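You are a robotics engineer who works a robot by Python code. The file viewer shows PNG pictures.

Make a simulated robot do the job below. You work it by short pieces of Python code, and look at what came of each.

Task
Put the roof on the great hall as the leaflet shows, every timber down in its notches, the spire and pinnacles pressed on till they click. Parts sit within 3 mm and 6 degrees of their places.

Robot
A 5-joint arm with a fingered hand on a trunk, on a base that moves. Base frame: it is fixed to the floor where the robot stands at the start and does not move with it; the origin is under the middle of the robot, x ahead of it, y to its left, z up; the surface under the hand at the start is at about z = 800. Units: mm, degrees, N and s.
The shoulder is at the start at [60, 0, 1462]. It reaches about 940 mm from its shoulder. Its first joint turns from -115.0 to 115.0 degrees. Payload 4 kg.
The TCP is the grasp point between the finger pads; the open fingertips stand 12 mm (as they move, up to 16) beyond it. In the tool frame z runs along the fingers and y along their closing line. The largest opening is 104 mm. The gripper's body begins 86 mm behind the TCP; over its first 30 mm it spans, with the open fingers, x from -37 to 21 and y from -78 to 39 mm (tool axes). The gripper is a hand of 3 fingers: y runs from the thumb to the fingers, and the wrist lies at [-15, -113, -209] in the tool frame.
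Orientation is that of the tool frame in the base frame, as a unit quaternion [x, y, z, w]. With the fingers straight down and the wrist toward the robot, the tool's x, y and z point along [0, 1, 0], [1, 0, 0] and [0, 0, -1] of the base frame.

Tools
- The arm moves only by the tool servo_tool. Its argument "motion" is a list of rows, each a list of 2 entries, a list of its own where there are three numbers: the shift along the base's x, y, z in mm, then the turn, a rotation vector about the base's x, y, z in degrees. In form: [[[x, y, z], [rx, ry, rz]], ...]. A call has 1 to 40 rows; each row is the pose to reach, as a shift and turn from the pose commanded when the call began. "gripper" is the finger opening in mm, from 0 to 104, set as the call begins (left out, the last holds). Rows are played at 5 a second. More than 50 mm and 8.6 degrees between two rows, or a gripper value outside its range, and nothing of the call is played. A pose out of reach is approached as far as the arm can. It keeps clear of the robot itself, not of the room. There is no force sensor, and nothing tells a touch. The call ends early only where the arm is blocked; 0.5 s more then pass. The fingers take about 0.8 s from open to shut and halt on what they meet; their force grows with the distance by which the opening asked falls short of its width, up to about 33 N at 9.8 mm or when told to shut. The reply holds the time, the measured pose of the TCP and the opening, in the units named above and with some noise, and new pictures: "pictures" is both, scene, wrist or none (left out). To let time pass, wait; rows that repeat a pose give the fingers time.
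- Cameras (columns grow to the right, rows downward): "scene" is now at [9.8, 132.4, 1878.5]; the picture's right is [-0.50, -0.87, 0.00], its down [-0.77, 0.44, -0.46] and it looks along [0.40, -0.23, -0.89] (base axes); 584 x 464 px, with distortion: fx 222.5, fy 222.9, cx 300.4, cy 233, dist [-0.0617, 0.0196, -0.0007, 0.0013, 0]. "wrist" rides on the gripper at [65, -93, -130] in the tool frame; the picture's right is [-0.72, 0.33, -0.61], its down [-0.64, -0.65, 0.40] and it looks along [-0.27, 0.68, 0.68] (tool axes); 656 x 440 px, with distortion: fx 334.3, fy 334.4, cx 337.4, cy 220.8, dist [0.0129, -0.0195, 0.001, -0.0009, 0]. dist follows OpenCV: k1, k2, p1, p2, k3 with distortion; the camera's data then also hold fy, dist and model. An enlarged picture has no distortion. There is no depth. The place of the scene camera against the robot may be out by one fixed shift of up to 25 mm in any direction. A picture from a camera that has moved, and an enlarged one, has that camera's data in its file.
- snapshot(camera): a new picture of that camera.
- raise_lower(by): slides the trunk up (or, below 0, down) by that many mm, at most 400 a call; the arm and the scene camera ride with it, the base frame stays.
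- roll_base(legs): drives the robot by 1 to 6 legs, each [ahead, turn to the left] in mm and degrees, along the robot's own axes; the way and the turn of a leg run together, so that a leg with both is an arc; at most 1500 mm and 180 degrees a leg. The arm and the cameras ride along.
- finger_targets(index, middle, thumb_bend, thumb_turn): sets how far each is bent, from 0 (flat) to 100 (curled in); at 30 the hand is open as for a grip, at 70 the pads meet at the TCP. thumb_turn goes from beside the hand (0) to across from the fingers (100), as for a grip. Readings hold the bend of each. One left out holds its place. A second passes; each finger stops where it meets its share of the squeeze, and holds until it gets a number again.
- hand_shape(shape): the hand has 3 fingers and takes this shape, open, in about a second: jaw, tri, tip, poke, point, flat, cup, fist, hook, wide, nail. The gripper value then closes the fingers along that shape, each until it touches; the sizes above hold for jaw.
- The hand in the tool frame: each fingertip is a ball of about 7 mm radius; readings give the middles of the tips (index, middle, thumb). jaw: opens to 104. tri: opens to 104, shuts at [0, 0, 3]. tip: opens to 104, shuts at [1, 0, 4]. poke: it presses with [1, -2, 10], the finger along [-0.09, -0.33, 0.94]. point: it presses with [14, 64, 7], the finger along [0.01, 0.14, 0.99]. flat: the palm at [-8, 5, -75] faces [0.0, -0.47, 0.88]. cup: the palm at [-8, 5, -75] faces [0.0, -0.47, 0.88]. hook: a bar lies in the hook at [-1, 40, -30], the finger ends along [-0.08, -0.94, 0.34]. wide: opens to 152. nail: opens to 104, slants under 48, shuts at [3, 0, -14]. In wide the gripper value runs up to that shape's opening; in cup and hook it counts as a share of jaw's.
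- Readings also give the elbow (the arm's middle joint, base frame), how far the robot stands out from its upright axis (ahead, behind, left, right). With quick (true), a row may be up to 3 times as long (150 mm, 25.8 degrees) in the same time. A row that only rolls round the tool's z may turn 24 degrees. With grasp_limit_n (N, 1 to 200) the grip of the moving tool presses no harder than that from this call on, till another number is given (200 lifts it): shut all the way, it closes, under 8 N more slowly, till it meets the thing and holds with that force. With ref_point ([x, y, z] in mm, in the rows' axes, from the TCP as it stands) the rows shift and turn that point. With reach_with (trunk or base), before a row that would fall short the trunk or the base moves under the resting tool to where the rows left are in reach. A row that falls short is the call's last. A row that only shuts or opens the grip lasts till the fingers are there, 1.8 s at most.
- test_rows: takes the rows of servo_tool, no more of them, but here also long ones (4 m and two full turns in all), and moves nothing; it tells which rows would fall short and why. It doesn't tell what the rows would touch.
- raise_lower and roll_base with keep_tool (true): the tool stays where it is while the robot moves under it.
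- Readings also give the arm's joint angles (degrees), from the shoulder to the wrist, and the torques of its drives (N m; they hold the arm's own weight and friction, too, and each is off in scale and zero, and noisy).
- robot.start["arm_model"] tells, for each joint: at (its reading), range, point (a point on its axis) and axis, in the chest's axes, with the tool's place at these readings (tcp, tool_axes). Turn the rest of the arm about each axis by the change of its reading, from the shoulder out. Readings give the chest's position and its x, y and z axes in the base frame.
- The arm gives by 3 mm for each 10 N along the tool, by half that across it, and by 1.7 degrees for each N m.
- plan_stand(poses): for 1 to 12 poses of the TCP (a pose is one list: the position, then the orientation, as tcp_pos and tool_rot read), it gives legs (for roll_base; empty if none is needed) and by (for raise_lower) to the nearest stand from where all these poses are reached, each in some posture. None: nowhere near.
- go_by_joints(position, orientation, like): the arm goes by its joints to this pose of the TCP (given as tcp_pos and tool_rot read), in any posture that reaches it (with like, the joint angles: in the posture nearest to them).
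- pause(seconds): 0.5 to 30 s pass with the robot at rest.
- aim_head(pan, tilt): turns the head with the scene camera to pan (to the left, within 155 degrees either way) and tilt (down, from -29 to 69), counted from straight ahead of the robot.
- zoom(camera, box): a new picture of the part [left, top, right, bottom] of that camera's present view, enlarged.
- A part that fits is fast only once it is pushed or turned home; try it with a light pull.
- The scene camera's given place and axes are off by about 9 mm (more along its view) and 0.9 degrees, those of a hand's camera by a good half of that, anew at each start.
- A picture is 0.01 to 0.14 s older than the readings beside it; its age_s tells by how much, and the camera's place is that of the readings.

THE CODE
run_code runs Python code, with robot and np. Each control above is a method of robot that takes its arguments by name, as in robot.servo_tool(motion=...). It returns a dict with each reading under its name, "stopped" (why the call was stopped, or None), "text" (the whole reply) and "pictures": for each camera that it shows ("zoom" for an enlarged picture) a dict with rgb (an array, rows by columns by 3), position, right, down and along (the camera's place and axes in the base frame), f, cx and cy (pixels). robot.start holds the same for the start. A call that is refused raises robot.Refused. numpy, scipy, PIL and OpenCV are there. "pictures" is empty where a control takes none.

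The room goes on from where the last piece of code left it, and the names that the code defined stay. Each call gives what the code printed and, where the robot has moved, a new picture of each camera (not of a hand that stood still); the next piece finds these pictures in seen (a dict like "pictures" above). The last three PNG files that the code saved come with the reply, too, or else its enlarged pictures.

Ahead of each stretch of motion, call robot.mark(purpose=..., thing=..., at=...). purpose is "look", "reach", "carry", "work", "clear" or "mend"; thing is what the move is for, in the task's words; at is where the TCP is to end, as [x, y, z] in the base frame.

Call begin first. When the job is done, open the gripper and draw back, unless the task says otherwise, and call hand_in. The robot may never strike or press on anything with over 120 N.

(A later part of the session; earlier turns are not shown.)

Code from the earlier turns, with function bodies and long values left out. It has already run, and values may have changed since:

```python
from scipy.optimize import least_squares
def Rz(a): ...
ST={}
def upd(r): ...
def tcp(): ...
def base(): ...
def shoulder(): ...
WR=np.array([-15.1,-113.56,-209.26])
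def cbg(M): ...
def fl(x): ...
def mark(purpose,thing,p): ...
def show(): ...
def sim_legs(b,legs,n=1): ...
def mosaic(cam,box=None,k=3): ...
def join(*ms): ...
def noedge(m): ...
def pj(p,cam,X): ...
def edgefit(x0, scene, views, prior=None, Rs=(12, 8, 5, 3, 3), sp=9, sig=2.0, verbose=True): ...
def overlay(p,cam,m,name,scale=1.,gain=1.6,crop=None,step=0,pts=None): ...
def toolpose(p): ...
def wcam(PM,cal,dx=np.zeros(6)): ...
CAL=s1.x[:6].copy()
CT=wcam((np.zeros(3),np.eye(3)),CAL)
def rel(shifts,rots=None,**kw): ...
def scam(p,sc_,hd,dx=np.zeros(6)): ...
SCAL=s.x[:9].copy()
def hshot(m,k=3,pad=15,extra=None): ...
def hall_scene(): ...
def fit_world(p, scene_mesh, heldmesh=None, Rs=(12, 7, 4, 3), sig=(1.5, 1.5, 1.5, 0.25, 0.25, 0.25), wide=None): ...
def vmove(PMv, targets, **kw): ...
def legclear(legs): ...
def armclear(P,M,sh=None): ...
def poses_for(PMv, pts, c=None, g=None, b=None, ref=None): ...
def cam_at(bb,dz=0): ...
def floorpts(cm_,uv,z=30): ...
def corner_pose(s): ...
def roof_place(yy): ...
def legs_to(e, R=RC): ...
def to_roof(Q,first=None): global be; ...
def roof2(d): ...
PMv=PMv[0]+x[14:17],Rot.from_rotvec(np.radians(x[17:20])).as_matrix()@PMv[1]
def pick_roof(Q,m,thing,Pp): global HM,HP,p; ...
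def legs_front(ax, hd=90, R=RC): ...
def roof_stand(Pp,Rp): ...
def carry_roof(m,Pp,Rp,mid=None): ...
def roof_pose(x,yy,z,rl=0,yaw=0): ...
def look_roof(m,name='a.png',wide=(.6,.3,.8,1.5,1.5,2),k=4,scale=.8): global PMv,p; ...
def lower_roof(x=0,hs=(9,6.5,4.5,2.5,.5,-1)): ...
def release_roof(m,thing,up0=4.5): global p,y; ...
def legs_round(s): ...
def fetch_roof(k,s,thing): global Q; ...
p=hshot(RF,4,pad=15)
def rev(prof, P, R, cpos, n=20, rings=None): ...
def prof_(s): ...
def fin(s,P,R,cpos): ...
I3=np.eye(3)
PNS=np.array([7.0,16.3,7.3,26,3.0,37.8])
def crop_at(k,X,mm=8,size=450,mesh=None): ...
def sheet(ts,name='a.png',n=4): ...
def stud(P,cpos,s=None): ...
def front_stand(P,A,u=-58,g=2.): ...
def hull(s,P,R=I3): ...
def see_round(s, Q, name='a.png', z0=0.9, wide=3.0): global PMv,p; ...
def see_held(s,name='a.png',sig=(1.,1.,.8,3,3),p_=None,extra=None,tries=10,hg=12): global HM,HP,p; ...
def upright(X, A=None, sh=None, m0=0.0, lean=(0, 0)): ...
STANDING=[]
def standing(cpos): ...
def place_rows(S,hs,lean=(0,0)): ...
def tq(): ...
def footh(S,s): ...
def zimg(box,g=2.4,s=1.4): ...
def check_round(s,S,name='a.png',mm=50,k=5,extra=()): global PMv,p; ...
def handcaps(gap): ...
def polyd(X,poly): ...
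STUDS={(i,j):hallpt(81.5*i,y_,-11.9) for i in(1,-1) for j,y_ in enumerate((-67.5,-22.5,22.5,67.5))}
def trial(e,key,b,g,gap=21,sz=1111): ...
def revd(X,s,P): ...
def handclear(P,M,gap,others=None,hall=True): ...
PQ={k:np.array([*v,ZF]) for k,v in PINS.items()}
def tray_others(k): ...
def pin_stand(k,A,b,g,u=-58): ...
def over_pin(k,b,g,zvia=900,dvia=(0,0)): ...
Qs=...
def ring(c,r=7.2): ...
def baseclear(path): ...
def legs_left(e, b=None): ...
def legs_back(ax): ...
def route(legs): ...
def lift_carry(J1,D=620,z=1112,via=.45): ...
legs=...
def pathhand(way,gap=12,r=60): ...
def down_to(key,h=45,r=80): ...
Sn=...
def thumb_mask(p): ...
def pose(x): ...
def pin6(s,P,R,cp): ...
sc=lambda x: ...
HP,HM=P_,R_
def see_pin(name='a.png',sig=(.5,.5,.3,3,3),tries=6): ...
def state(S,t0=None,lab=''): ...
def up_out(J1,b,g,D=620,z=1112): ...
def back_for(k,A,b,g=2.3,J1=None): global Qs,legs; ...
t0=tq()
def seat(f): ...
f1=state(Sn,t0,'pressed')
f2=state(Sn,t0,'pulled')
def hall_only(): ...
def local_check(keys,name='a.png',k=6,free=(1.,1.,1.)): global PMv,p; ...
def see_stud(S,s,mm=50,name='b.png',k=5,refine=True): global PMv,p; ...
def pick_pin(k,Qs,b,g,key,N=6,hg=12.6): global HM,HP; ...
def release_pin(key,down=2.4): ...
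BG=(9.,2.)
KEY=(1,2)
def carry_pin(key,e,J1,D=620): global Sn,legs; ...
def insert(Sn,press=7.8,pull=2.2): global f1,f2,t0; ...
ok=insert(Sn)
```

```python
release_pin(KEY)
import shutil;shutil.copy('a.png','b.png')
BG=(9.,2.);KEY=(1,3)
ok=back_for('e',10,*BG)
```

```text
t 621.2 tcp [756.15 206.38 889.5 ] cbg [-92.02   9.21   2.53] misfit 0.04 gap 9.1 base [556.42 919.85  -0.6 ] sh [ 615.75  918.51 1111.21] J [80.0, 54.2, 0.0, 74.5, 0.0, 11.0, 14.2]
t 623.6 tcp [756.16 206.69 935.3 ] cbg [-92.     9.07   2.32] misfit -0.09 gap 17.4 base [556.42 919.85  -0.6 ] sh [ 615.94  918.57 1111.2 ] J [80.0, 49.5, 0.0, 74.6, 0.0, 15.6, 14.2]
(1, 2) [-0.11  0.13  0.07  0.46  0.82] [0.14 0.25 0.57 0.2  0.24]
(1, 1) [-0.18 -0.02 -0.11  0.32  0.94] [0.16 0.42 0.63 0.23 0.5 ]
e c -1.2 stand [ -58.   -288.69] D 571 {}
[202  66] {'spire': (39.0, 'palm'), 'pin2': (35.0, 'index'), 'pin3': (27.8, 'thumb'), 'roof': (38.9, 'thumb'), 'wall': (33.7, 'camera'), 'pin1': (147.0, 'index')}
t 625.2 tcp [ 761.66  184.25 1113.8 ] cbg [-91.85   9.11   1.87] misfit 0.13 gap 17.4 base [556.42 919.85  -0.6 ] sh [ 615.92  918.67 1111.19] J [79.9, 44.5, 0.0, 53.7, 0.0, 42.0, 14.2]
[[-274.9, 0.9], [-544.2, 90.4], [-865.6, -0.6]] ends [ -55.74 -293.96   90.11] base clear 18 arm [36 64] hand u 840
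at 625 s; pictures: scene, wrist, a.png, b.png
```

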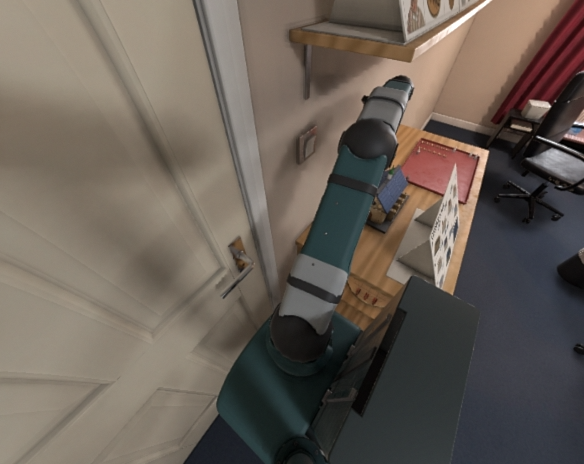

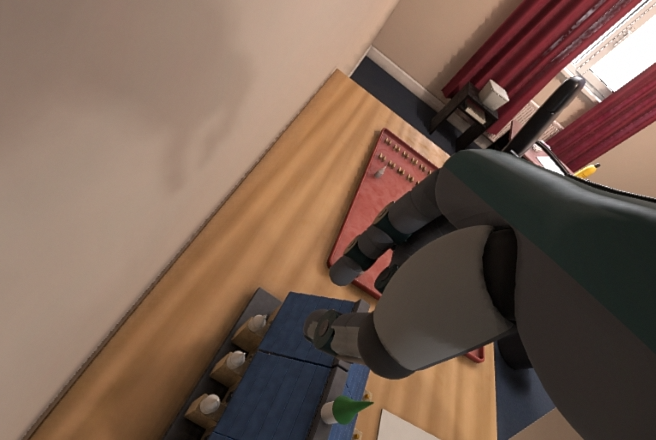

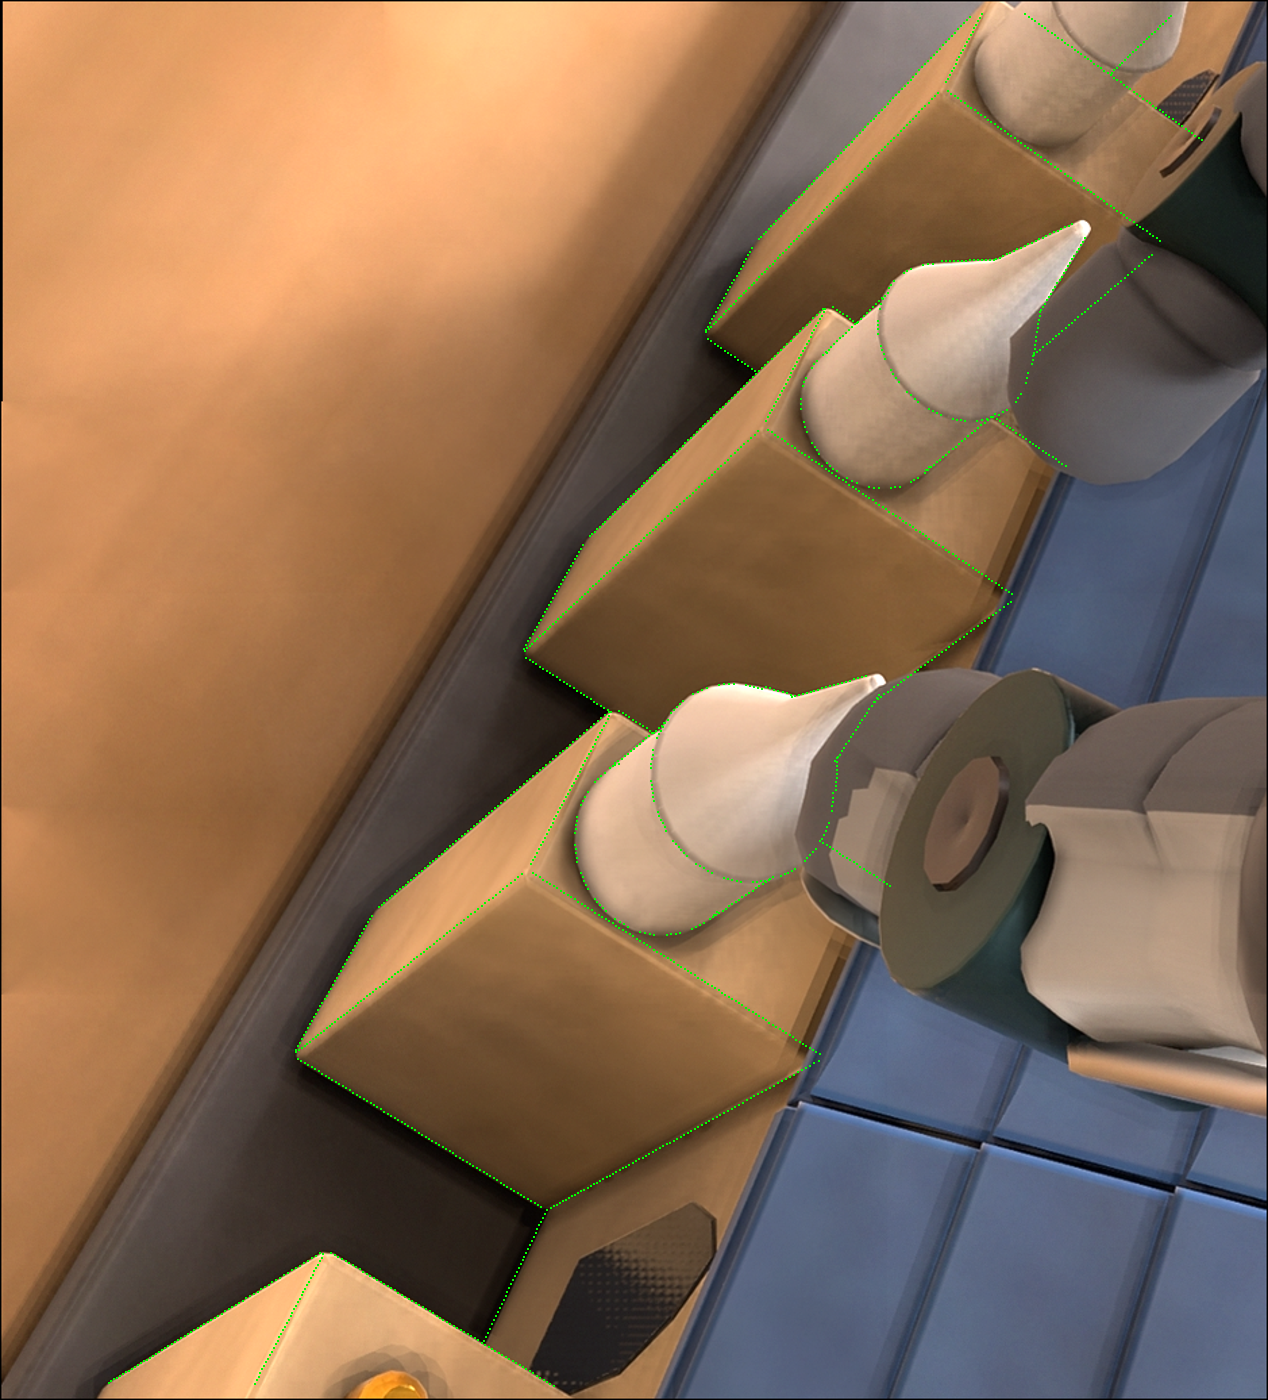

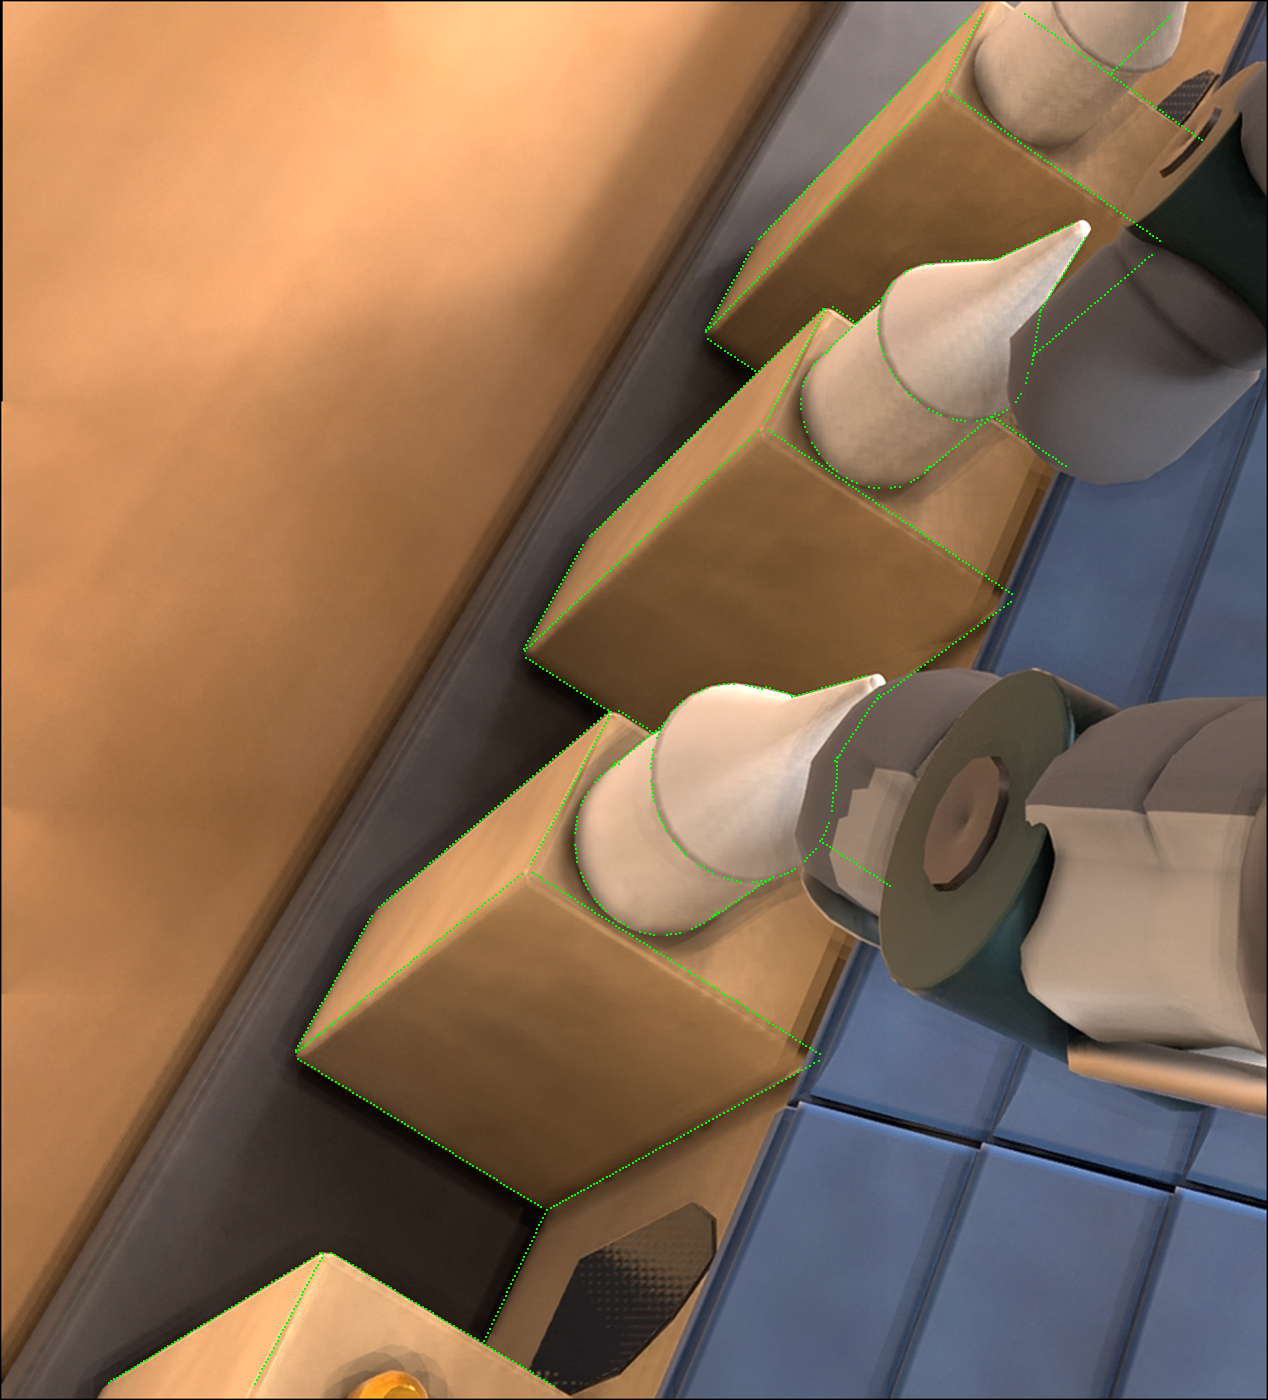

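```python
def legs_left(e,b=None):
    b=base() if b is None else b;e=np.array(e,float);L=lambda x:[[x[0],x[1]],[x[2],x[3]],[x[4],x[5]]];c0=min(25,baseclear(e)[0]-.5)
    def f(x):
        S_=sim_legs(b,L(x));cl=baseclear(sim_legs(b,L(x),10))
        return np.r_[(S_[-1,:2]-e[:2])*10,(S_[-1,2]-e[2])*40,(S_[1,0]+62)*.3,(S_[2,0]-305)*.05,np.minimum(cl[2:14]-34,0)*1.5,np.minimum(cl[14:]-c0,0)*1.5,(x[2]/np.radians(-x[3])-365)*.05]
    return [fl(l) for l in L(least_squares(f,[575-b[1],0,570,-90,e[0]-305,e[2]]).x)]
def route(legs):
    S_=sim_legs(base(),legs,10);bc=baseclear(S_);lc=legclear(legs);b=base();P,M=tcp();N,X,r_=handcaps(12);X=X@M.T+P-np.r_[b[:2],0]
    wu=max(((X@Rz(q[2]-b[2]).T)[:,0]+r_).max()+q[0] for q in S_);print(np.round(legs,1).tolist(),'ends',S_[-1],'base clear',bc[::3].round().tolist(),'arm',lc,'hand u %.0f'%wu)
    return bc[1:].min()>min(19,bc[0]-1) and min(lc)>22 and wu<850
def back_for(k,A,b,g=2.,J1=None,lifted=False):
    global Qs,legs
    mark('reach','pinnacle',PQ[k]+[0,0,16.5]);ax,M_=pin_stand(k,A,b,g)
    if not lifted and up_out(J1 or 90-A,b,g) is None: return
    legs=legs_back(ax)
    if not route(legs): return
    r=upd(robot.roll_base(legs=legs));show()
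    if r['stopped']: print(r['stopped']);return
    P=tcp()[0]
    if over_pin(k,b,g,zvia=935,dvia=(P-PQ[k])[:2]*.12) is not None: Qs=see_round(PNS,PQ[k],z0=0);return True
ok=back_for('e',10,*BG,lifted=True)
```

```text
e c -1.2 stand [ -58.   -288.69] D 571 {}
[[-251.4, 0.3], [-578.8, 90.9], [-842.1, -0.5]] ends [ -58.01 -288.69   90.  ] base clear [18.0, 19.0, 20.0, 20.0, 24.0, 31.0, 39.0, 39.0, 38.0, 37.0, 37.0] arm [42 64] hand u 840
t 635.2 tcp [ 678.65  -72.47 1112.6 ] cbg [-1.05  9.05  1.89] misfit -0.03 gap 17.4 base [ -52.64 -290.64   90.3 ] sh [ -53.77 -229.23 1110.9 ] J [79.9, 44.5, 0.0, 53.8, 0.0, 41.9, 14.2]
c -1.1 [105 123]
t 637.2 tcp [625.87 -85.35 857.7 ] cbg [-1.05  8.98  1.98] misfit 0.17 gap 18.9 base [ -52.58 -290.52   90.2 ] sh [ -53.67 -229.01 1110.89] J [80.1, 52.8, 0.0, 83.0, 0.0, 4.4, 14.0]
q 0.63 part [624.26 -83.81 804.37] sd [0.25 0.12 0.52] tips from part [[6.8, 21.3, -48.0], [-3.2, -0.1, -99.9], [6.7, -14.0, -49.8]]
at 637 s; pictures: scene, wrist, a.png
```

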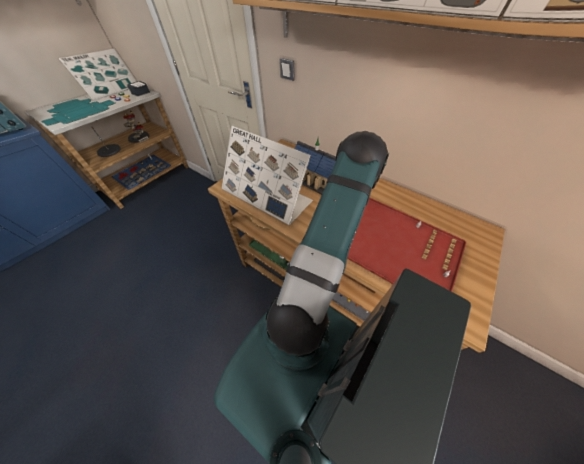

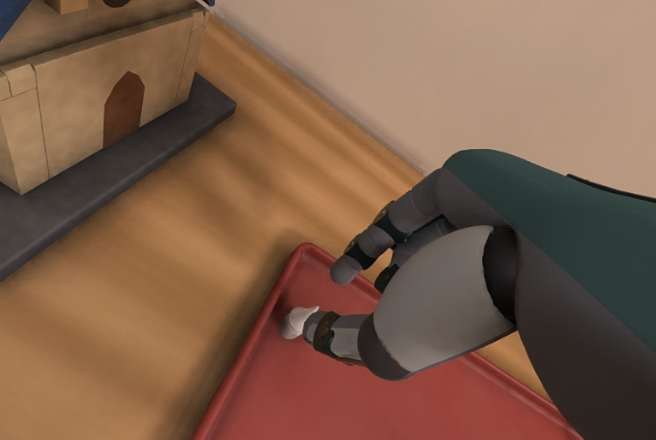

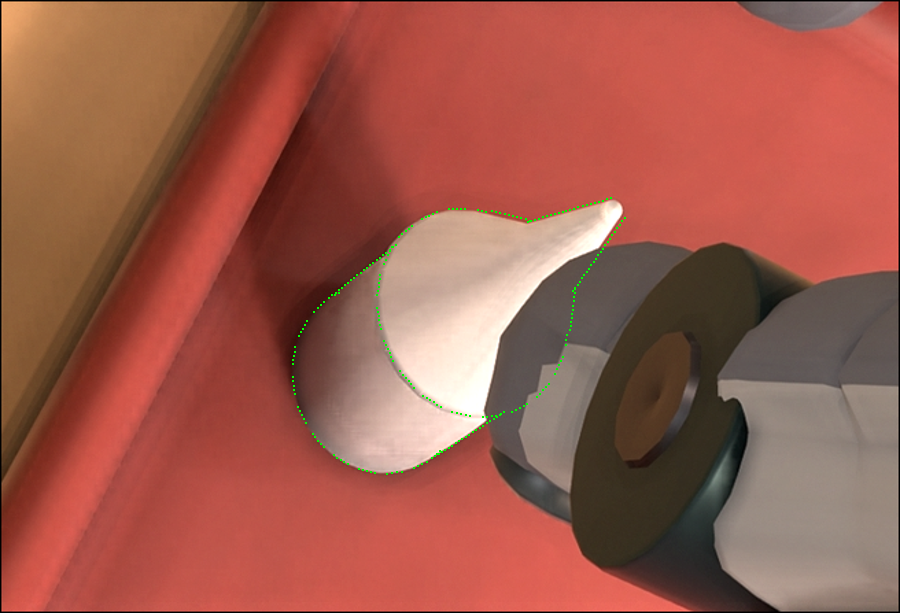

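```python
pick_pin('e',Qs,*BG,KEY);shutil.copy('a.png','c.png')
def centred(): return abs((HP+HM@[0,0,12.4])[0]+.2)<1.6 and 7<ST['finger_gap']<12.5
if centred(): ok=carry_pin(KEY,[558,936,0],79,D=610)
```

```text
{}
t 638.4 tcp [624.8  -84.09 822.3 ] cbg [-1.04  8.95  1.82] misfit 0.04 gap 18.9 base [ -52.58 -290.52   90.2 ] sh [ -53.73 -229.13 1110.9 ] J [79.9, 57.0, 0.0, 81.9, 0.0, 1.3, 14.1]
[1.25, -17.53, -0.02, -6.1, -0.04, -0.53, -0.19]
t 641.1 tcp [625.38 -83.2  865.6 ] cbg [-1.05  8.98  1.98] misfit -0.06 gap 8.4 base [ -52.58 -290.52   90.2 ] sh [ -53.64 -229.11 1110.8 ] J [80.0, 51.8, 0.0, 83.5, 0.0, 4.8, 14.1]
[[1.0, 10.1, 4.0], [-8.4, -3.4, -58.6], [-0.3, -14.6, 3.1]] [1.11, -16.98, -0.21, -6.7, -0.02, -0.42, -0.18]
held q 0.89 change [-0.38 -0.19 -0.14 -0.31  0.26] sd [0.25 0.12 0.36 0.18 0.32] HP [-2.85 -1.78 16.02] lean u,v [0.3 0.3] tips [[11.4, 1.6, 12.9], [-4.8, -17.5, 72.6], [-13.3, 0.7, 12.7]]
at the grip [-0.85 -1.29  3.79]
[ 666.54  -62.61 1112.  ] [-0.35  9.31  2.25] [102 113]
t 643.0 tcp [ 667.1   -61.88 1112.5 ] cbg [-0.53  9.52  2.43] misfit -0.01 gap 8.4 base [ -52.58 -290.52   90.2 ] sh [ -53.64 -229.11 1110.9 ] J [78.9, 41.8, 0.0, 58.5, 0.0, 39.3, 14.7]
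[[867.0, 1.2], [584.3, -93.9], [250.9, 2.5]] ends [558. 936.  -0.] base clear [31.0, 32.0, 35.0, 40.0, 47.0, 47.0, 45.0, 36.0, 35.0, 34.0, 35.0] arm [36 57] hand u 859
at 643 s; pictures: scene, wrist, a.png, c.png
```

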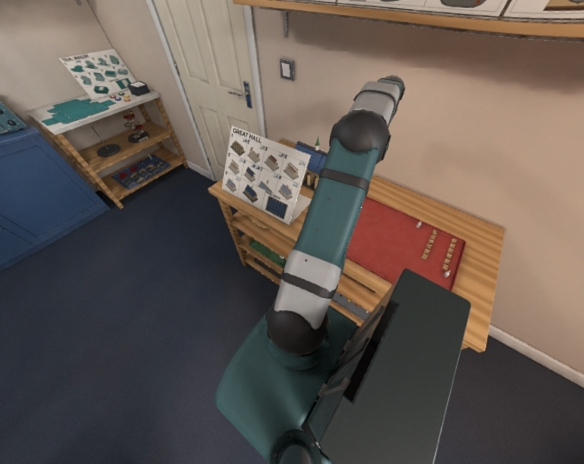

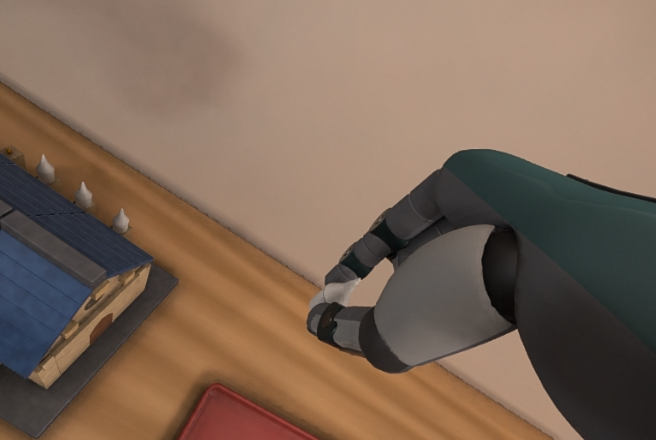

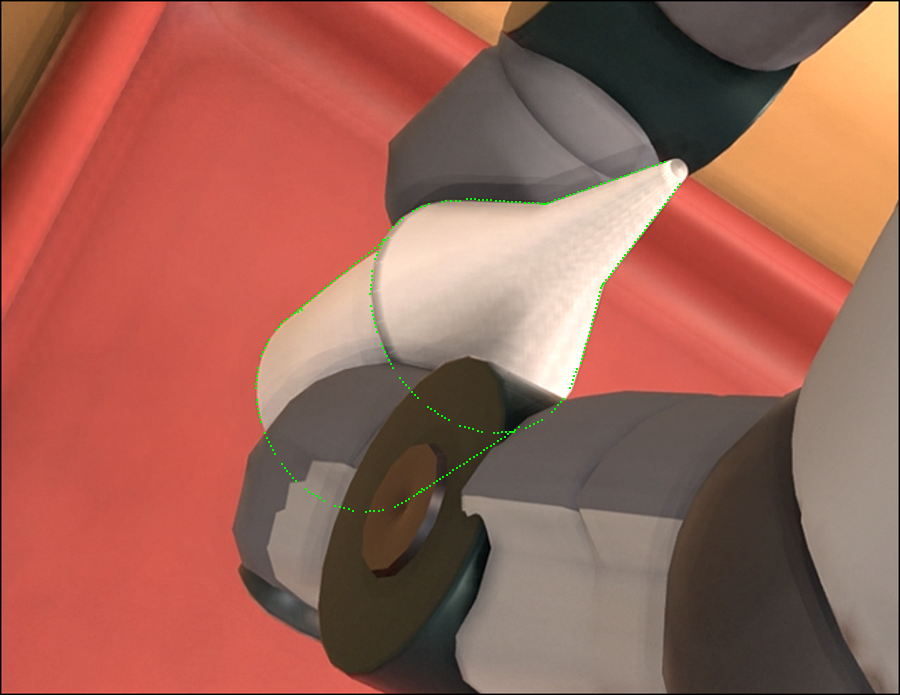

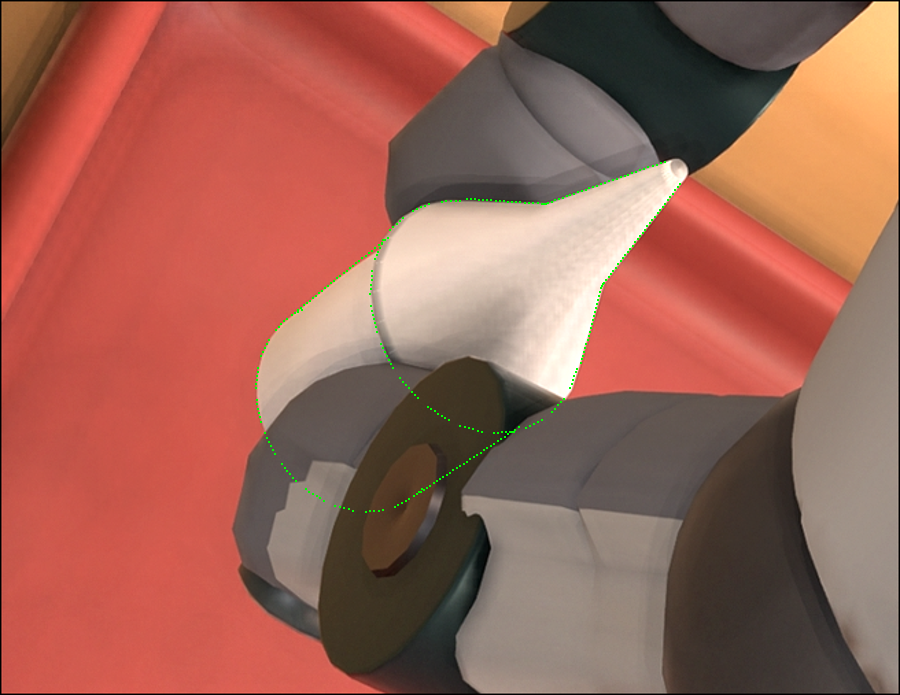

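```python
def carry_pin(key,e,J1,D=620,lifted=False):
    global Sn,legs
    if not lifted and lift_carry(J1,D) is None: return
    legs=legs_left(e)
    if not route(legs): return
    r=upd(robot.roll_base(legs=legs));show()
    if r['stopped'] or ST['finger_gap']<5.5: print(r['stopped']);return
    Pt,Mt_=upright(STUDS[key]);print(cbg(Mt_),'reach %.0f'%np.linalg.norm(Pt+Mt_@WR-shoulder()),handclear(Pt,Mt_,19),armclear(Pt,Mt_),baseclear(base()))
    if down_to(key,h=28) is not None:
        see_pin(sig=(1.2,1.2,.3,3,3),tries=10);print('at the grip',(HP+HM@[0,0,12.4]).round(2));Sn=see_stud(STUDS[key],PNS);return True
ok=carry_pin(KEY,[553,938,-2.5],79,lifted=True)
```

```text
[[874.0, 1.2], [584.1, -93.8], [246.2, -0.1]] ends [553.  938.   -2.5] base clear [31.0, 32.0, 35.0, 40.0, 50.0, 52.0, 51.0, 43.0, 40.0, 37.0, 33.0] arm [37 57] hand u 827
t 653.2 tcp [ 745.26  194.02 1112.3 ] cbg [-93.86   9.36   2.36] misfit -0.34 gap 7.4 base [559.66 925.    -3.2 ] sh [ 618.98  923.85 1111.78] J [79.0, 41.8, 0.0, 58.6, 0.0, 39.2, 14.6]
[-91.76   9.31   2.25] reach 560 {'spire': (48.4, 'palm'), 'pin3': (7.8, 'index'), 'roof': (4.6, 'thumb'), 'wall': (36.4, 'camera')} [192, 91] [19.49]
[197  46] {'spire': (51.8, 'palm'), 'pin2': (181.4, 'index'), 'pin3': (21.5, 'index'), 'roof': (19.7, 'thumb'), 'wall': (36.4, 'camera')}
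t 655.0 tcp [757.82 250.12 916.6 ] cbg [-91.88   9.16   2.2 ] misfit -0.29 gap 7.4 base [559.66 925.    -3.2 ] sh [ 618.57  923.82 1111.8 ] J [77.1, 45.5, 0.0, 86.0, 0.0, 8.4, 14.4]
held q 0.89 change [ 0.59  0.4   0.03 -0.2   0.09] sd [0.18 0.09 0.26 0.16 0.3 ] HP [-2.49 -1.22 16.07] lean u,v [ 0.4 -0.1] tips [[10.8, 1.2, 12.9], [-5.5, -18.1, 72.5], [-12.0, 1.4, 13.2]]
at the grip [-0.44 -0.71  3.85]
fit: [(252, 270, 0.44)]
tool corr [ 0.68 -0.04  0.4  -0.02 -0.22 -0.03] sd [0.11 0.14 0.22 0.07 0.06 0.04]
fit: [(28, 28, 0.48)]
stud [-0.2  -0.08] [0.07 0.08]
foot - stud [-0.03 -0.17 28.56] lean [ 0.1 -0.2]
at 655 s; pictures: scene, wrist, a.png, b.png
```

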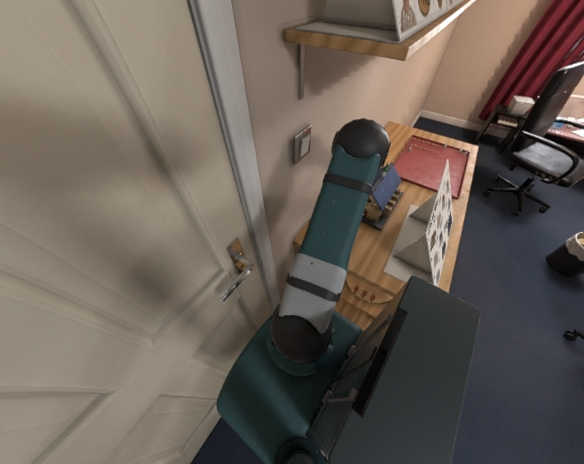

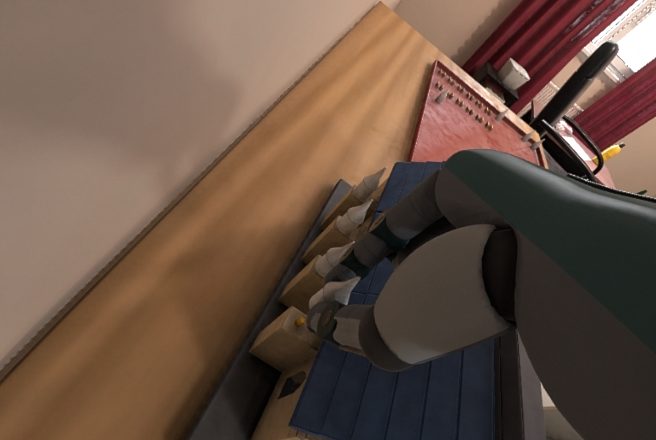

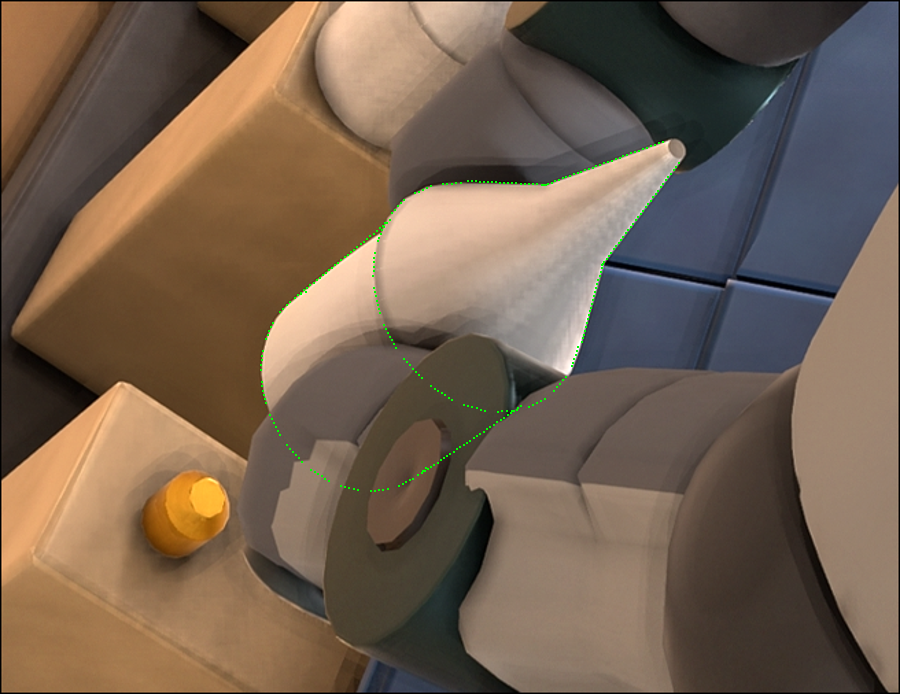

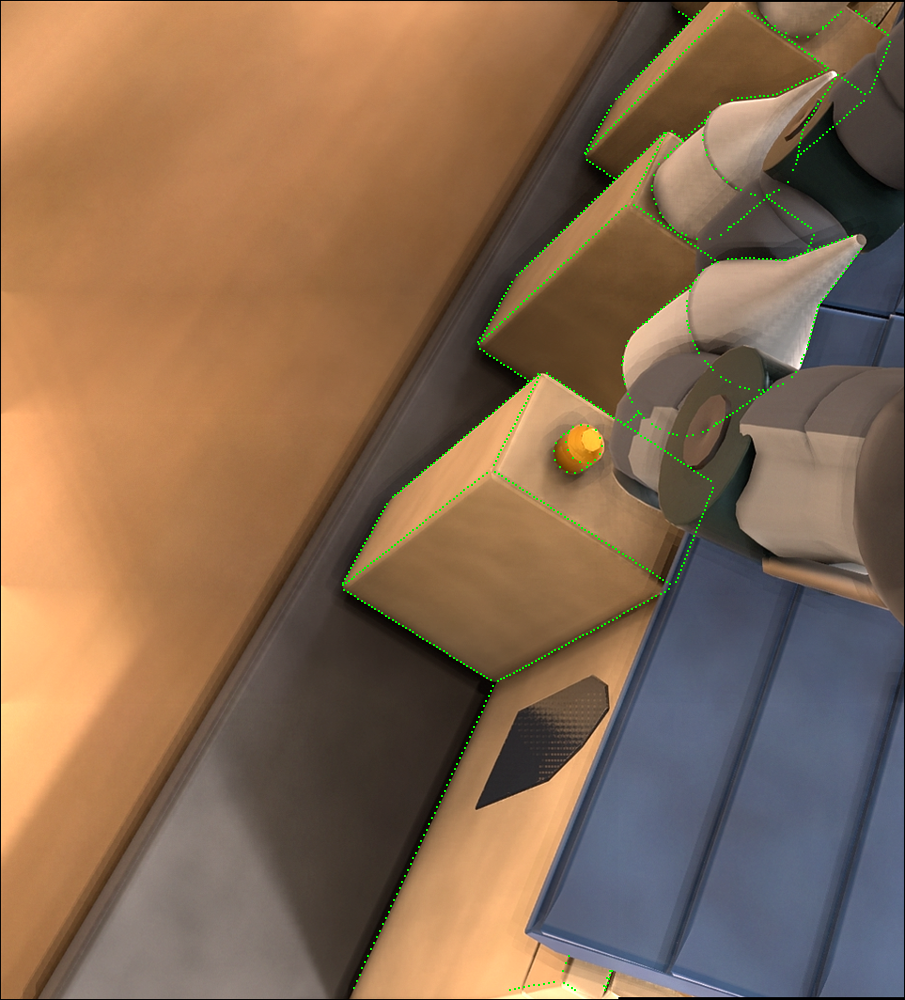

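```python
ok=insert(Sn);print(ok)
if ok: release_pin(KEY)
```

```text
t 656.0 tcp [757.45 250.32 896.8 ] cbg [-91.88   9.16   2.2 ] misfit -0.25 gap 7.4 base [559.66 925.    -3.2 ] sh [ 618.54  923.92 1111.8 ] J [77.2, 47.4, 0.0, 86.0, 0.0, 6.4, 14.4]
above foot [-0.7  -0.02  9.01] lean [ 0.1 -0.2] HP [-2.5  -1.23 16.03] force [0. 0. 0.] gap 7.4
t 657.4 tcp [758.37 250.37 889.2 ] cbg [-91.92   9.34   2.64] misfit -0.25 gap 7.4 base [559.66 925.    -3.2 ] sh [ 618.51  924.01 1111.81] J [77.1, 48.3, 0.0, 86.3, 0.0, 4.8, 14.6]
on foot [ 0.09 -0.4   0.03] lean [1.3 0.3] HP [-2.94 -1.18 15.87] force [0.8 1.7 2.1] gap 7.4
t 658.2 tcp [759.34 250.64 886.1 ] cbg [-91.95   9.51   2.96] misfit -0.17 gap 7.6 base [559.66 925.    -3.2 ] sh [ 619.04  924.37 1111.42] J [77.1, 48.7, 0.0, 86.2, 0.0, 4.3, 14.6]
pressed foot [-0.57 -1.26 -2.31] lean [-0.   0.2] HP [-3.05 -0.46 15.46] force [6.9 7.8 7.5] gap 7.6
t 659.3 tcp [759.41 250.76 888.8 ] cbg [-91.91   9.44   2.51] misfit -0.07 gap 7.3 base [559.66 925.    -3.3 ] sh [ 619.59  922.75 1111.2 ] J [77.1, 48.1, 0.0, 86.4, 0.0, 4.9, 14.6]
pulled foot [-0.08 -0.17 -0.39] lean [0.6 1. ] HP [-3.08 -1.19 15.75] force [-2.7 -3.  -2.5] gap 7.3
seat -1.04 -0.21 pull -2.8
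True
t 660.0 tcp [759.22 250.3  888.5 ] cbg [-91.93   9.36   2.75] misfit -0.26 gap 7.2 base [559.66 925.    -3.2 ] sh [ 619.55  923.26 1111.41] J [77.1, 48.3, 0.0, 86.3, 0.0, 4.8, 14.6]
t 662.2 tcp [760.15 251.07 936.5 ] cbg [-91.68   9.32   2.54] misfit 0.08 gap 18.7 base [559.66 925.    -3.2 ] sh [ 620.66  924.51 1111.4 ] J [77.1, 43.3, 0.0, 86.4, 0.0, 9.7, 14.6]
(1, 3) [-0.15 -0.18  0.35  0.4   0.5 ] [0.14 0.25 0.57 0.22 0.27]
(1, 2) [-0.24 -0.33 -0.06  0.36  0.71] [0.16 0.44 0.66 0.23 0.37]
at 662 s; pictures: scene, wrist, b.png, a.png
```

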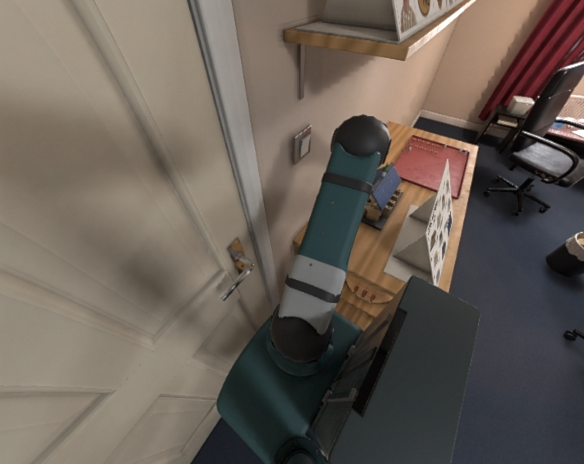

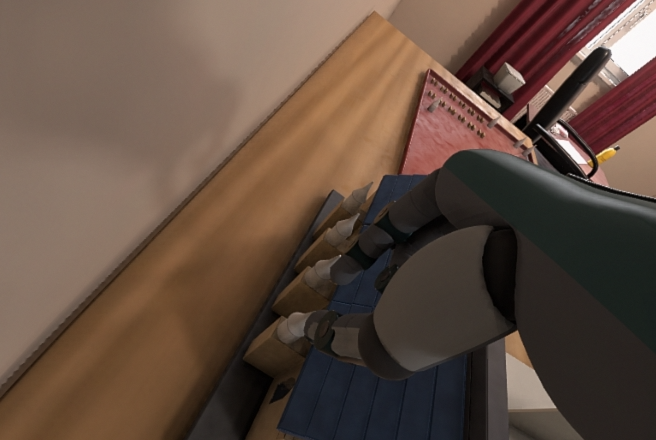

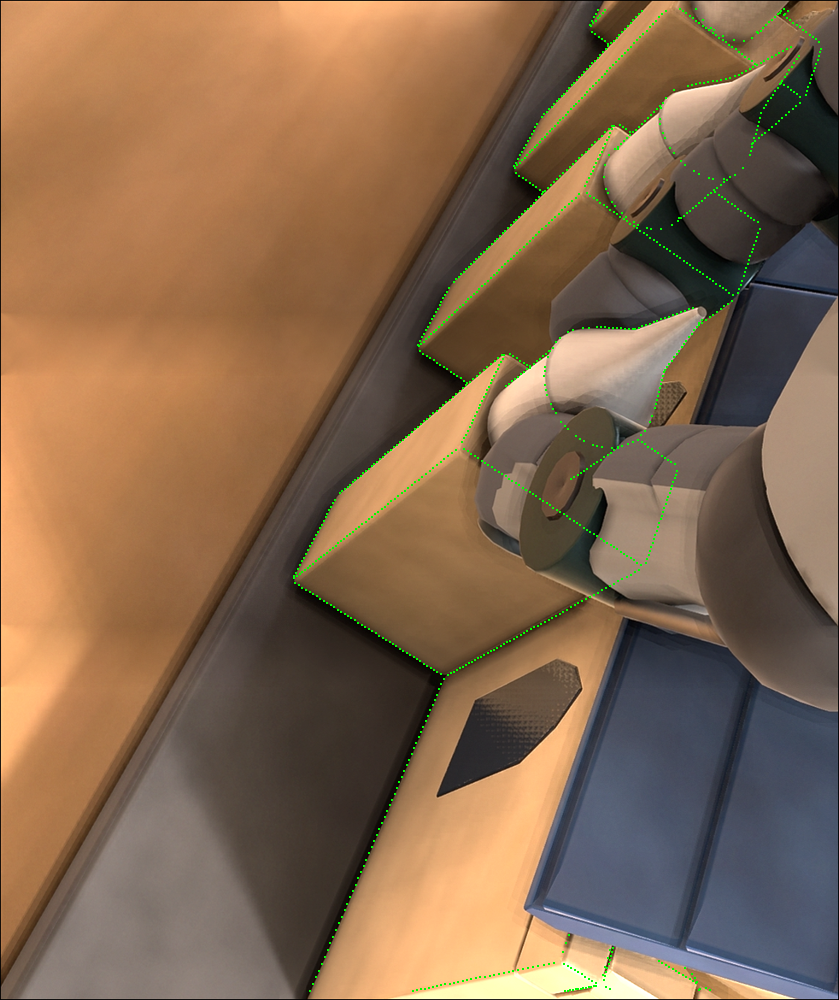

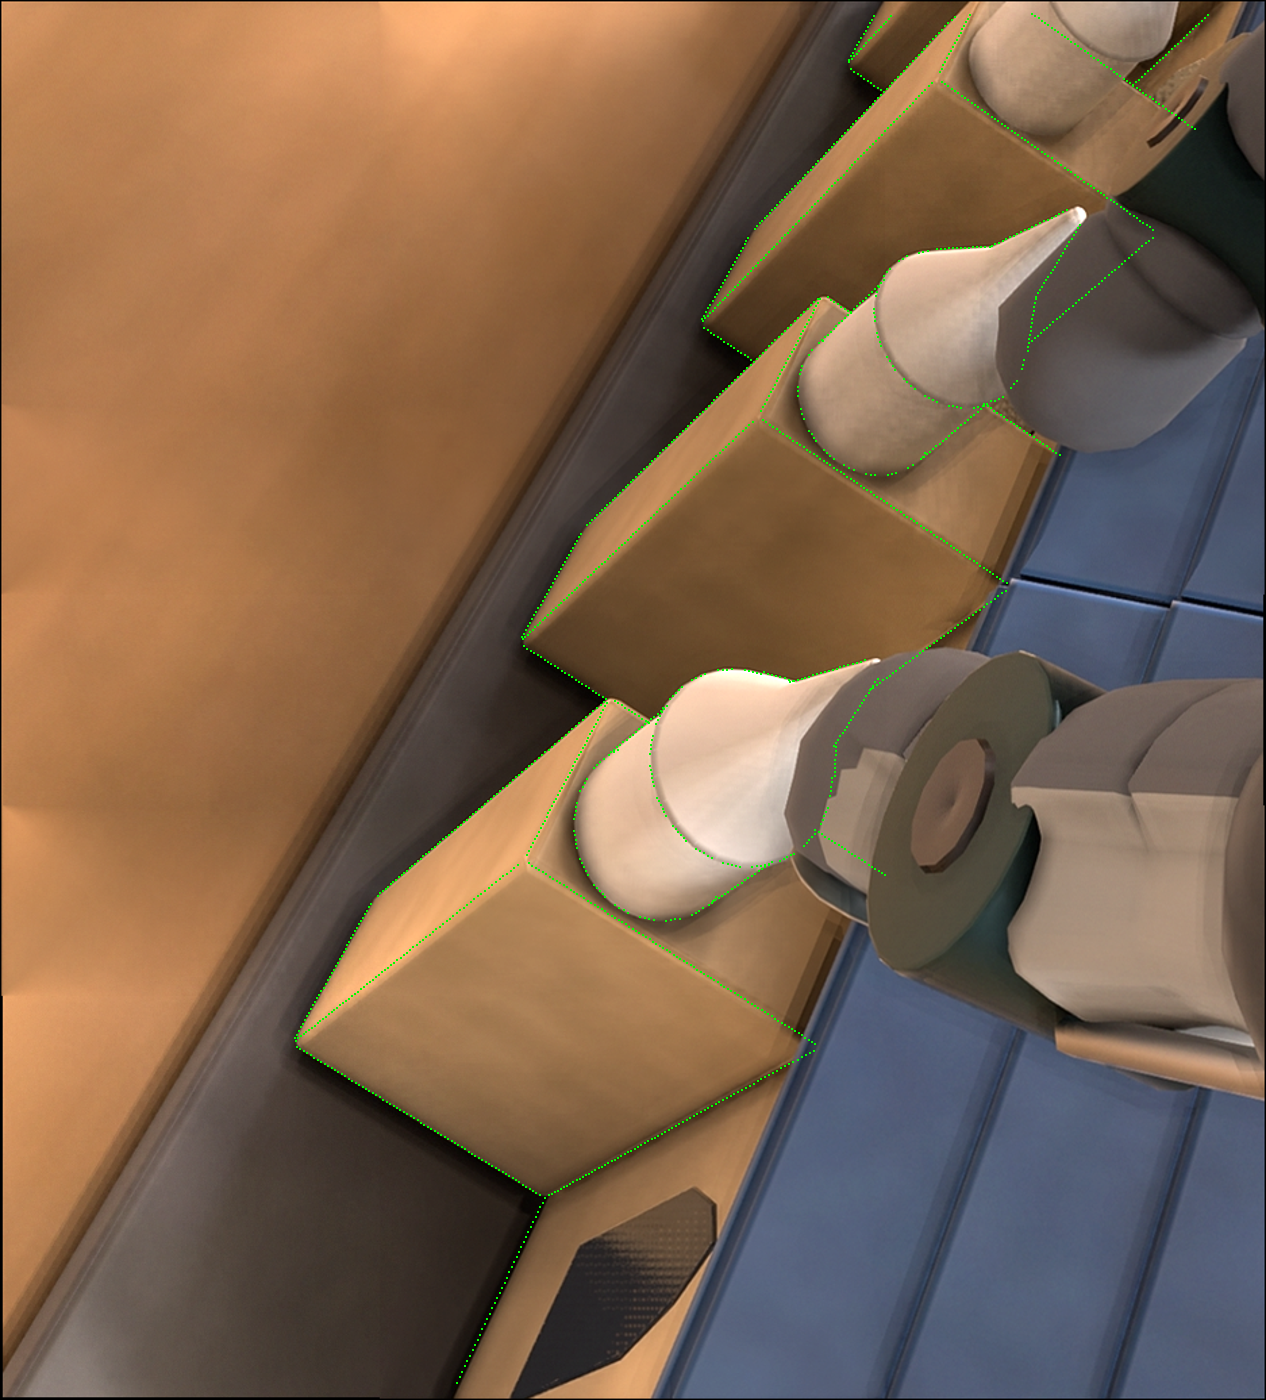

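```python
for e,b in(([450,928,0],6),([420,928,0],8),([400,928,0],10),([440,932,-25],7),([430,926,-30],8),([400,926,-30],10)):
    print(e,baseclear(e).round());trial(e,(-1,0),b,2)
print()
for e,b in(([500,934,0],3),([470,934,0],5)):
    for j in(1,2,3): trial(e,(-1,j),b,2)
for k,A,b in(('d',-4,8),('d',5,8),('a',5,4),('a',-8,4),('c',20,4),('c',28,4),('c',35,4),('b',28,4),('b',35,4),('c',-20,8)): pin_stand(k,A,b,2)
```

```text
[450, 928, 0] [27.]
(-1, 0) b 6 g 2 c -93.3 J1 86 reach 685 [37, 236] {'spire': (13.4, 'camera'), 'roof': (5.8, 'thumb'), 'wall': (194.2, 'camera')}
[420, 928, 0] [27.]
(-1, 0) b 8 g 2 c -93.8 J1 84 reach 686 [30, 247] {'spire': (16.5, 'camera'), 'roof': (5.8, 'thumb'), 'wall': (198.9, 'camera')}
[400, 928, 0] [27.]
(-1, 0) b 10 g 2 c -94.9 J1 83 reach 687 [24, 255] {'spire': (18.7, 'camera'), 'roof': (5.5, 'thumb'), 'wall': (202.4, 'camera')}
[440, 932, -25] [24.]
(-1, 0) b 7 g 2 c -93.4 J1 60 reach 664 [33, 204] {'spire': (15.2, 'camera'), 'roof': (5.8, 'thumb'), 'wall': (196.9, 'camera')}
[430, 926, -30] [24.]
(-1, 0) b 8 g 2 c -93.7 J1 54 reach 654 [30, 196] {'spire': (16.7, 'camera'), 'roof': (5.8, 'thumb'), 'wall': (199.1, 'camera')}
[400, 926, -30] [24.]
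(-1, 0) b 10 g 2 c -94.1 J1 52 reach 656 [23, 209] {'spire': (20.3, 'camera'), 'roof': (5.8, 'thumb'), 'wall': (204.1, 'camera')}

(-1, 1) b 3 g 2 c -92.7 J1 89 reach 645 [50, 165] {'spire': (49.6, 'camera'), 'roof': (5.7, 'thumb'), 'wall': (185.1, 'camera')}
(-1, 2) b 3 g 2 c -92.5 J1 89 reach 600 [52, 129] {'spire': (54.0, 'palm'), 'roof': (5.7, 'index'), 'wall': (183.5, 'camera')}
(-1, 3) b 3 g 2 c -92.3 J1 88 reach 555 [55, 109] {'spire': (69.3, 'palm'), 'roof': (5.6, 'index'), 'wall': (182.0, 'camera')}
(-1, 1) b 5 g 2 c -93.1 J1 87 reach 645 [43, 173] {'spire': (50.9, 'camera'), 'roof': (5.8, 'thumb'), 'wall': (189.8, 'camera')}
(-1, 2) b 5 g 2 c -92.8 J1 86 reach 600 [46, 138] {'spire': (57.4, 'palm'), 'roof': (5.9, 'thumb'), 'wall': (188.5, 'camera')}
(-1, 3) b 5 g 2 c -92.4 J1 86 reach 556 [48, 119] {'spire': (72.2, 'palm'), 'roof': (5.8, 'index'), 'wall': (187.2, 'camera')}
d c -14.0 stand [ -58.   -400.05] D 583 {}
d c -5.0 stand [ -58.   -511.74] D 587 {}
a c -0.1 stand [ -58.   -654.03] D 410 {}
a c -13.1 stand [ -58.   -533.43] D 409 {}
c c 14.9 stand [ -58.   -755.87] D 318 {'pin1': (1.7, 'index')}
c c 22.9 stand [ -58.  -825.5] D 349 {'pin1': (4.2, 'index')}
c c 29.9 stand [ -58.   -895.83] D 388 {'pin1': (5.2, 'middle')}
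b c 22.9 stand [ -58.   -848.41] D 383 {'pin1': (3.4, 'thumb')}
b c 29.9 stand [ -58.   -923.81] D 425 {'pin1': (6.0, 'thumb')}
c c -30.0 stand [ -58.   -463.52] D 298 {'pin1': (-1.4, 'index')}
at 662 s; pictures: none, as the robot has not moved
```

```python
ps=mosaic('scene',[440,60,584,300],3);c_=scam(ps,SCAL,base()[2])
pts=[[u,v,0] for u in(-400,-200,0,200) for v in(-800,-1000,-1200,-1400,-1600)]
overlay(ps,c_,None,'a.png',1.6,gain=1.9,pts=pts,step=100);print(ps['rgb'].shape,pj(ps,c_,np.array([[-400,-800,0],[200,-800,0],[200,-1600,0.]])).round())
ps2=ps;c2=c_
```

```text
(715, 584, 3) [[346. 561.]
 [134. 479.]
 [177. 350.]]
at 662 s; pictures: a.png
```

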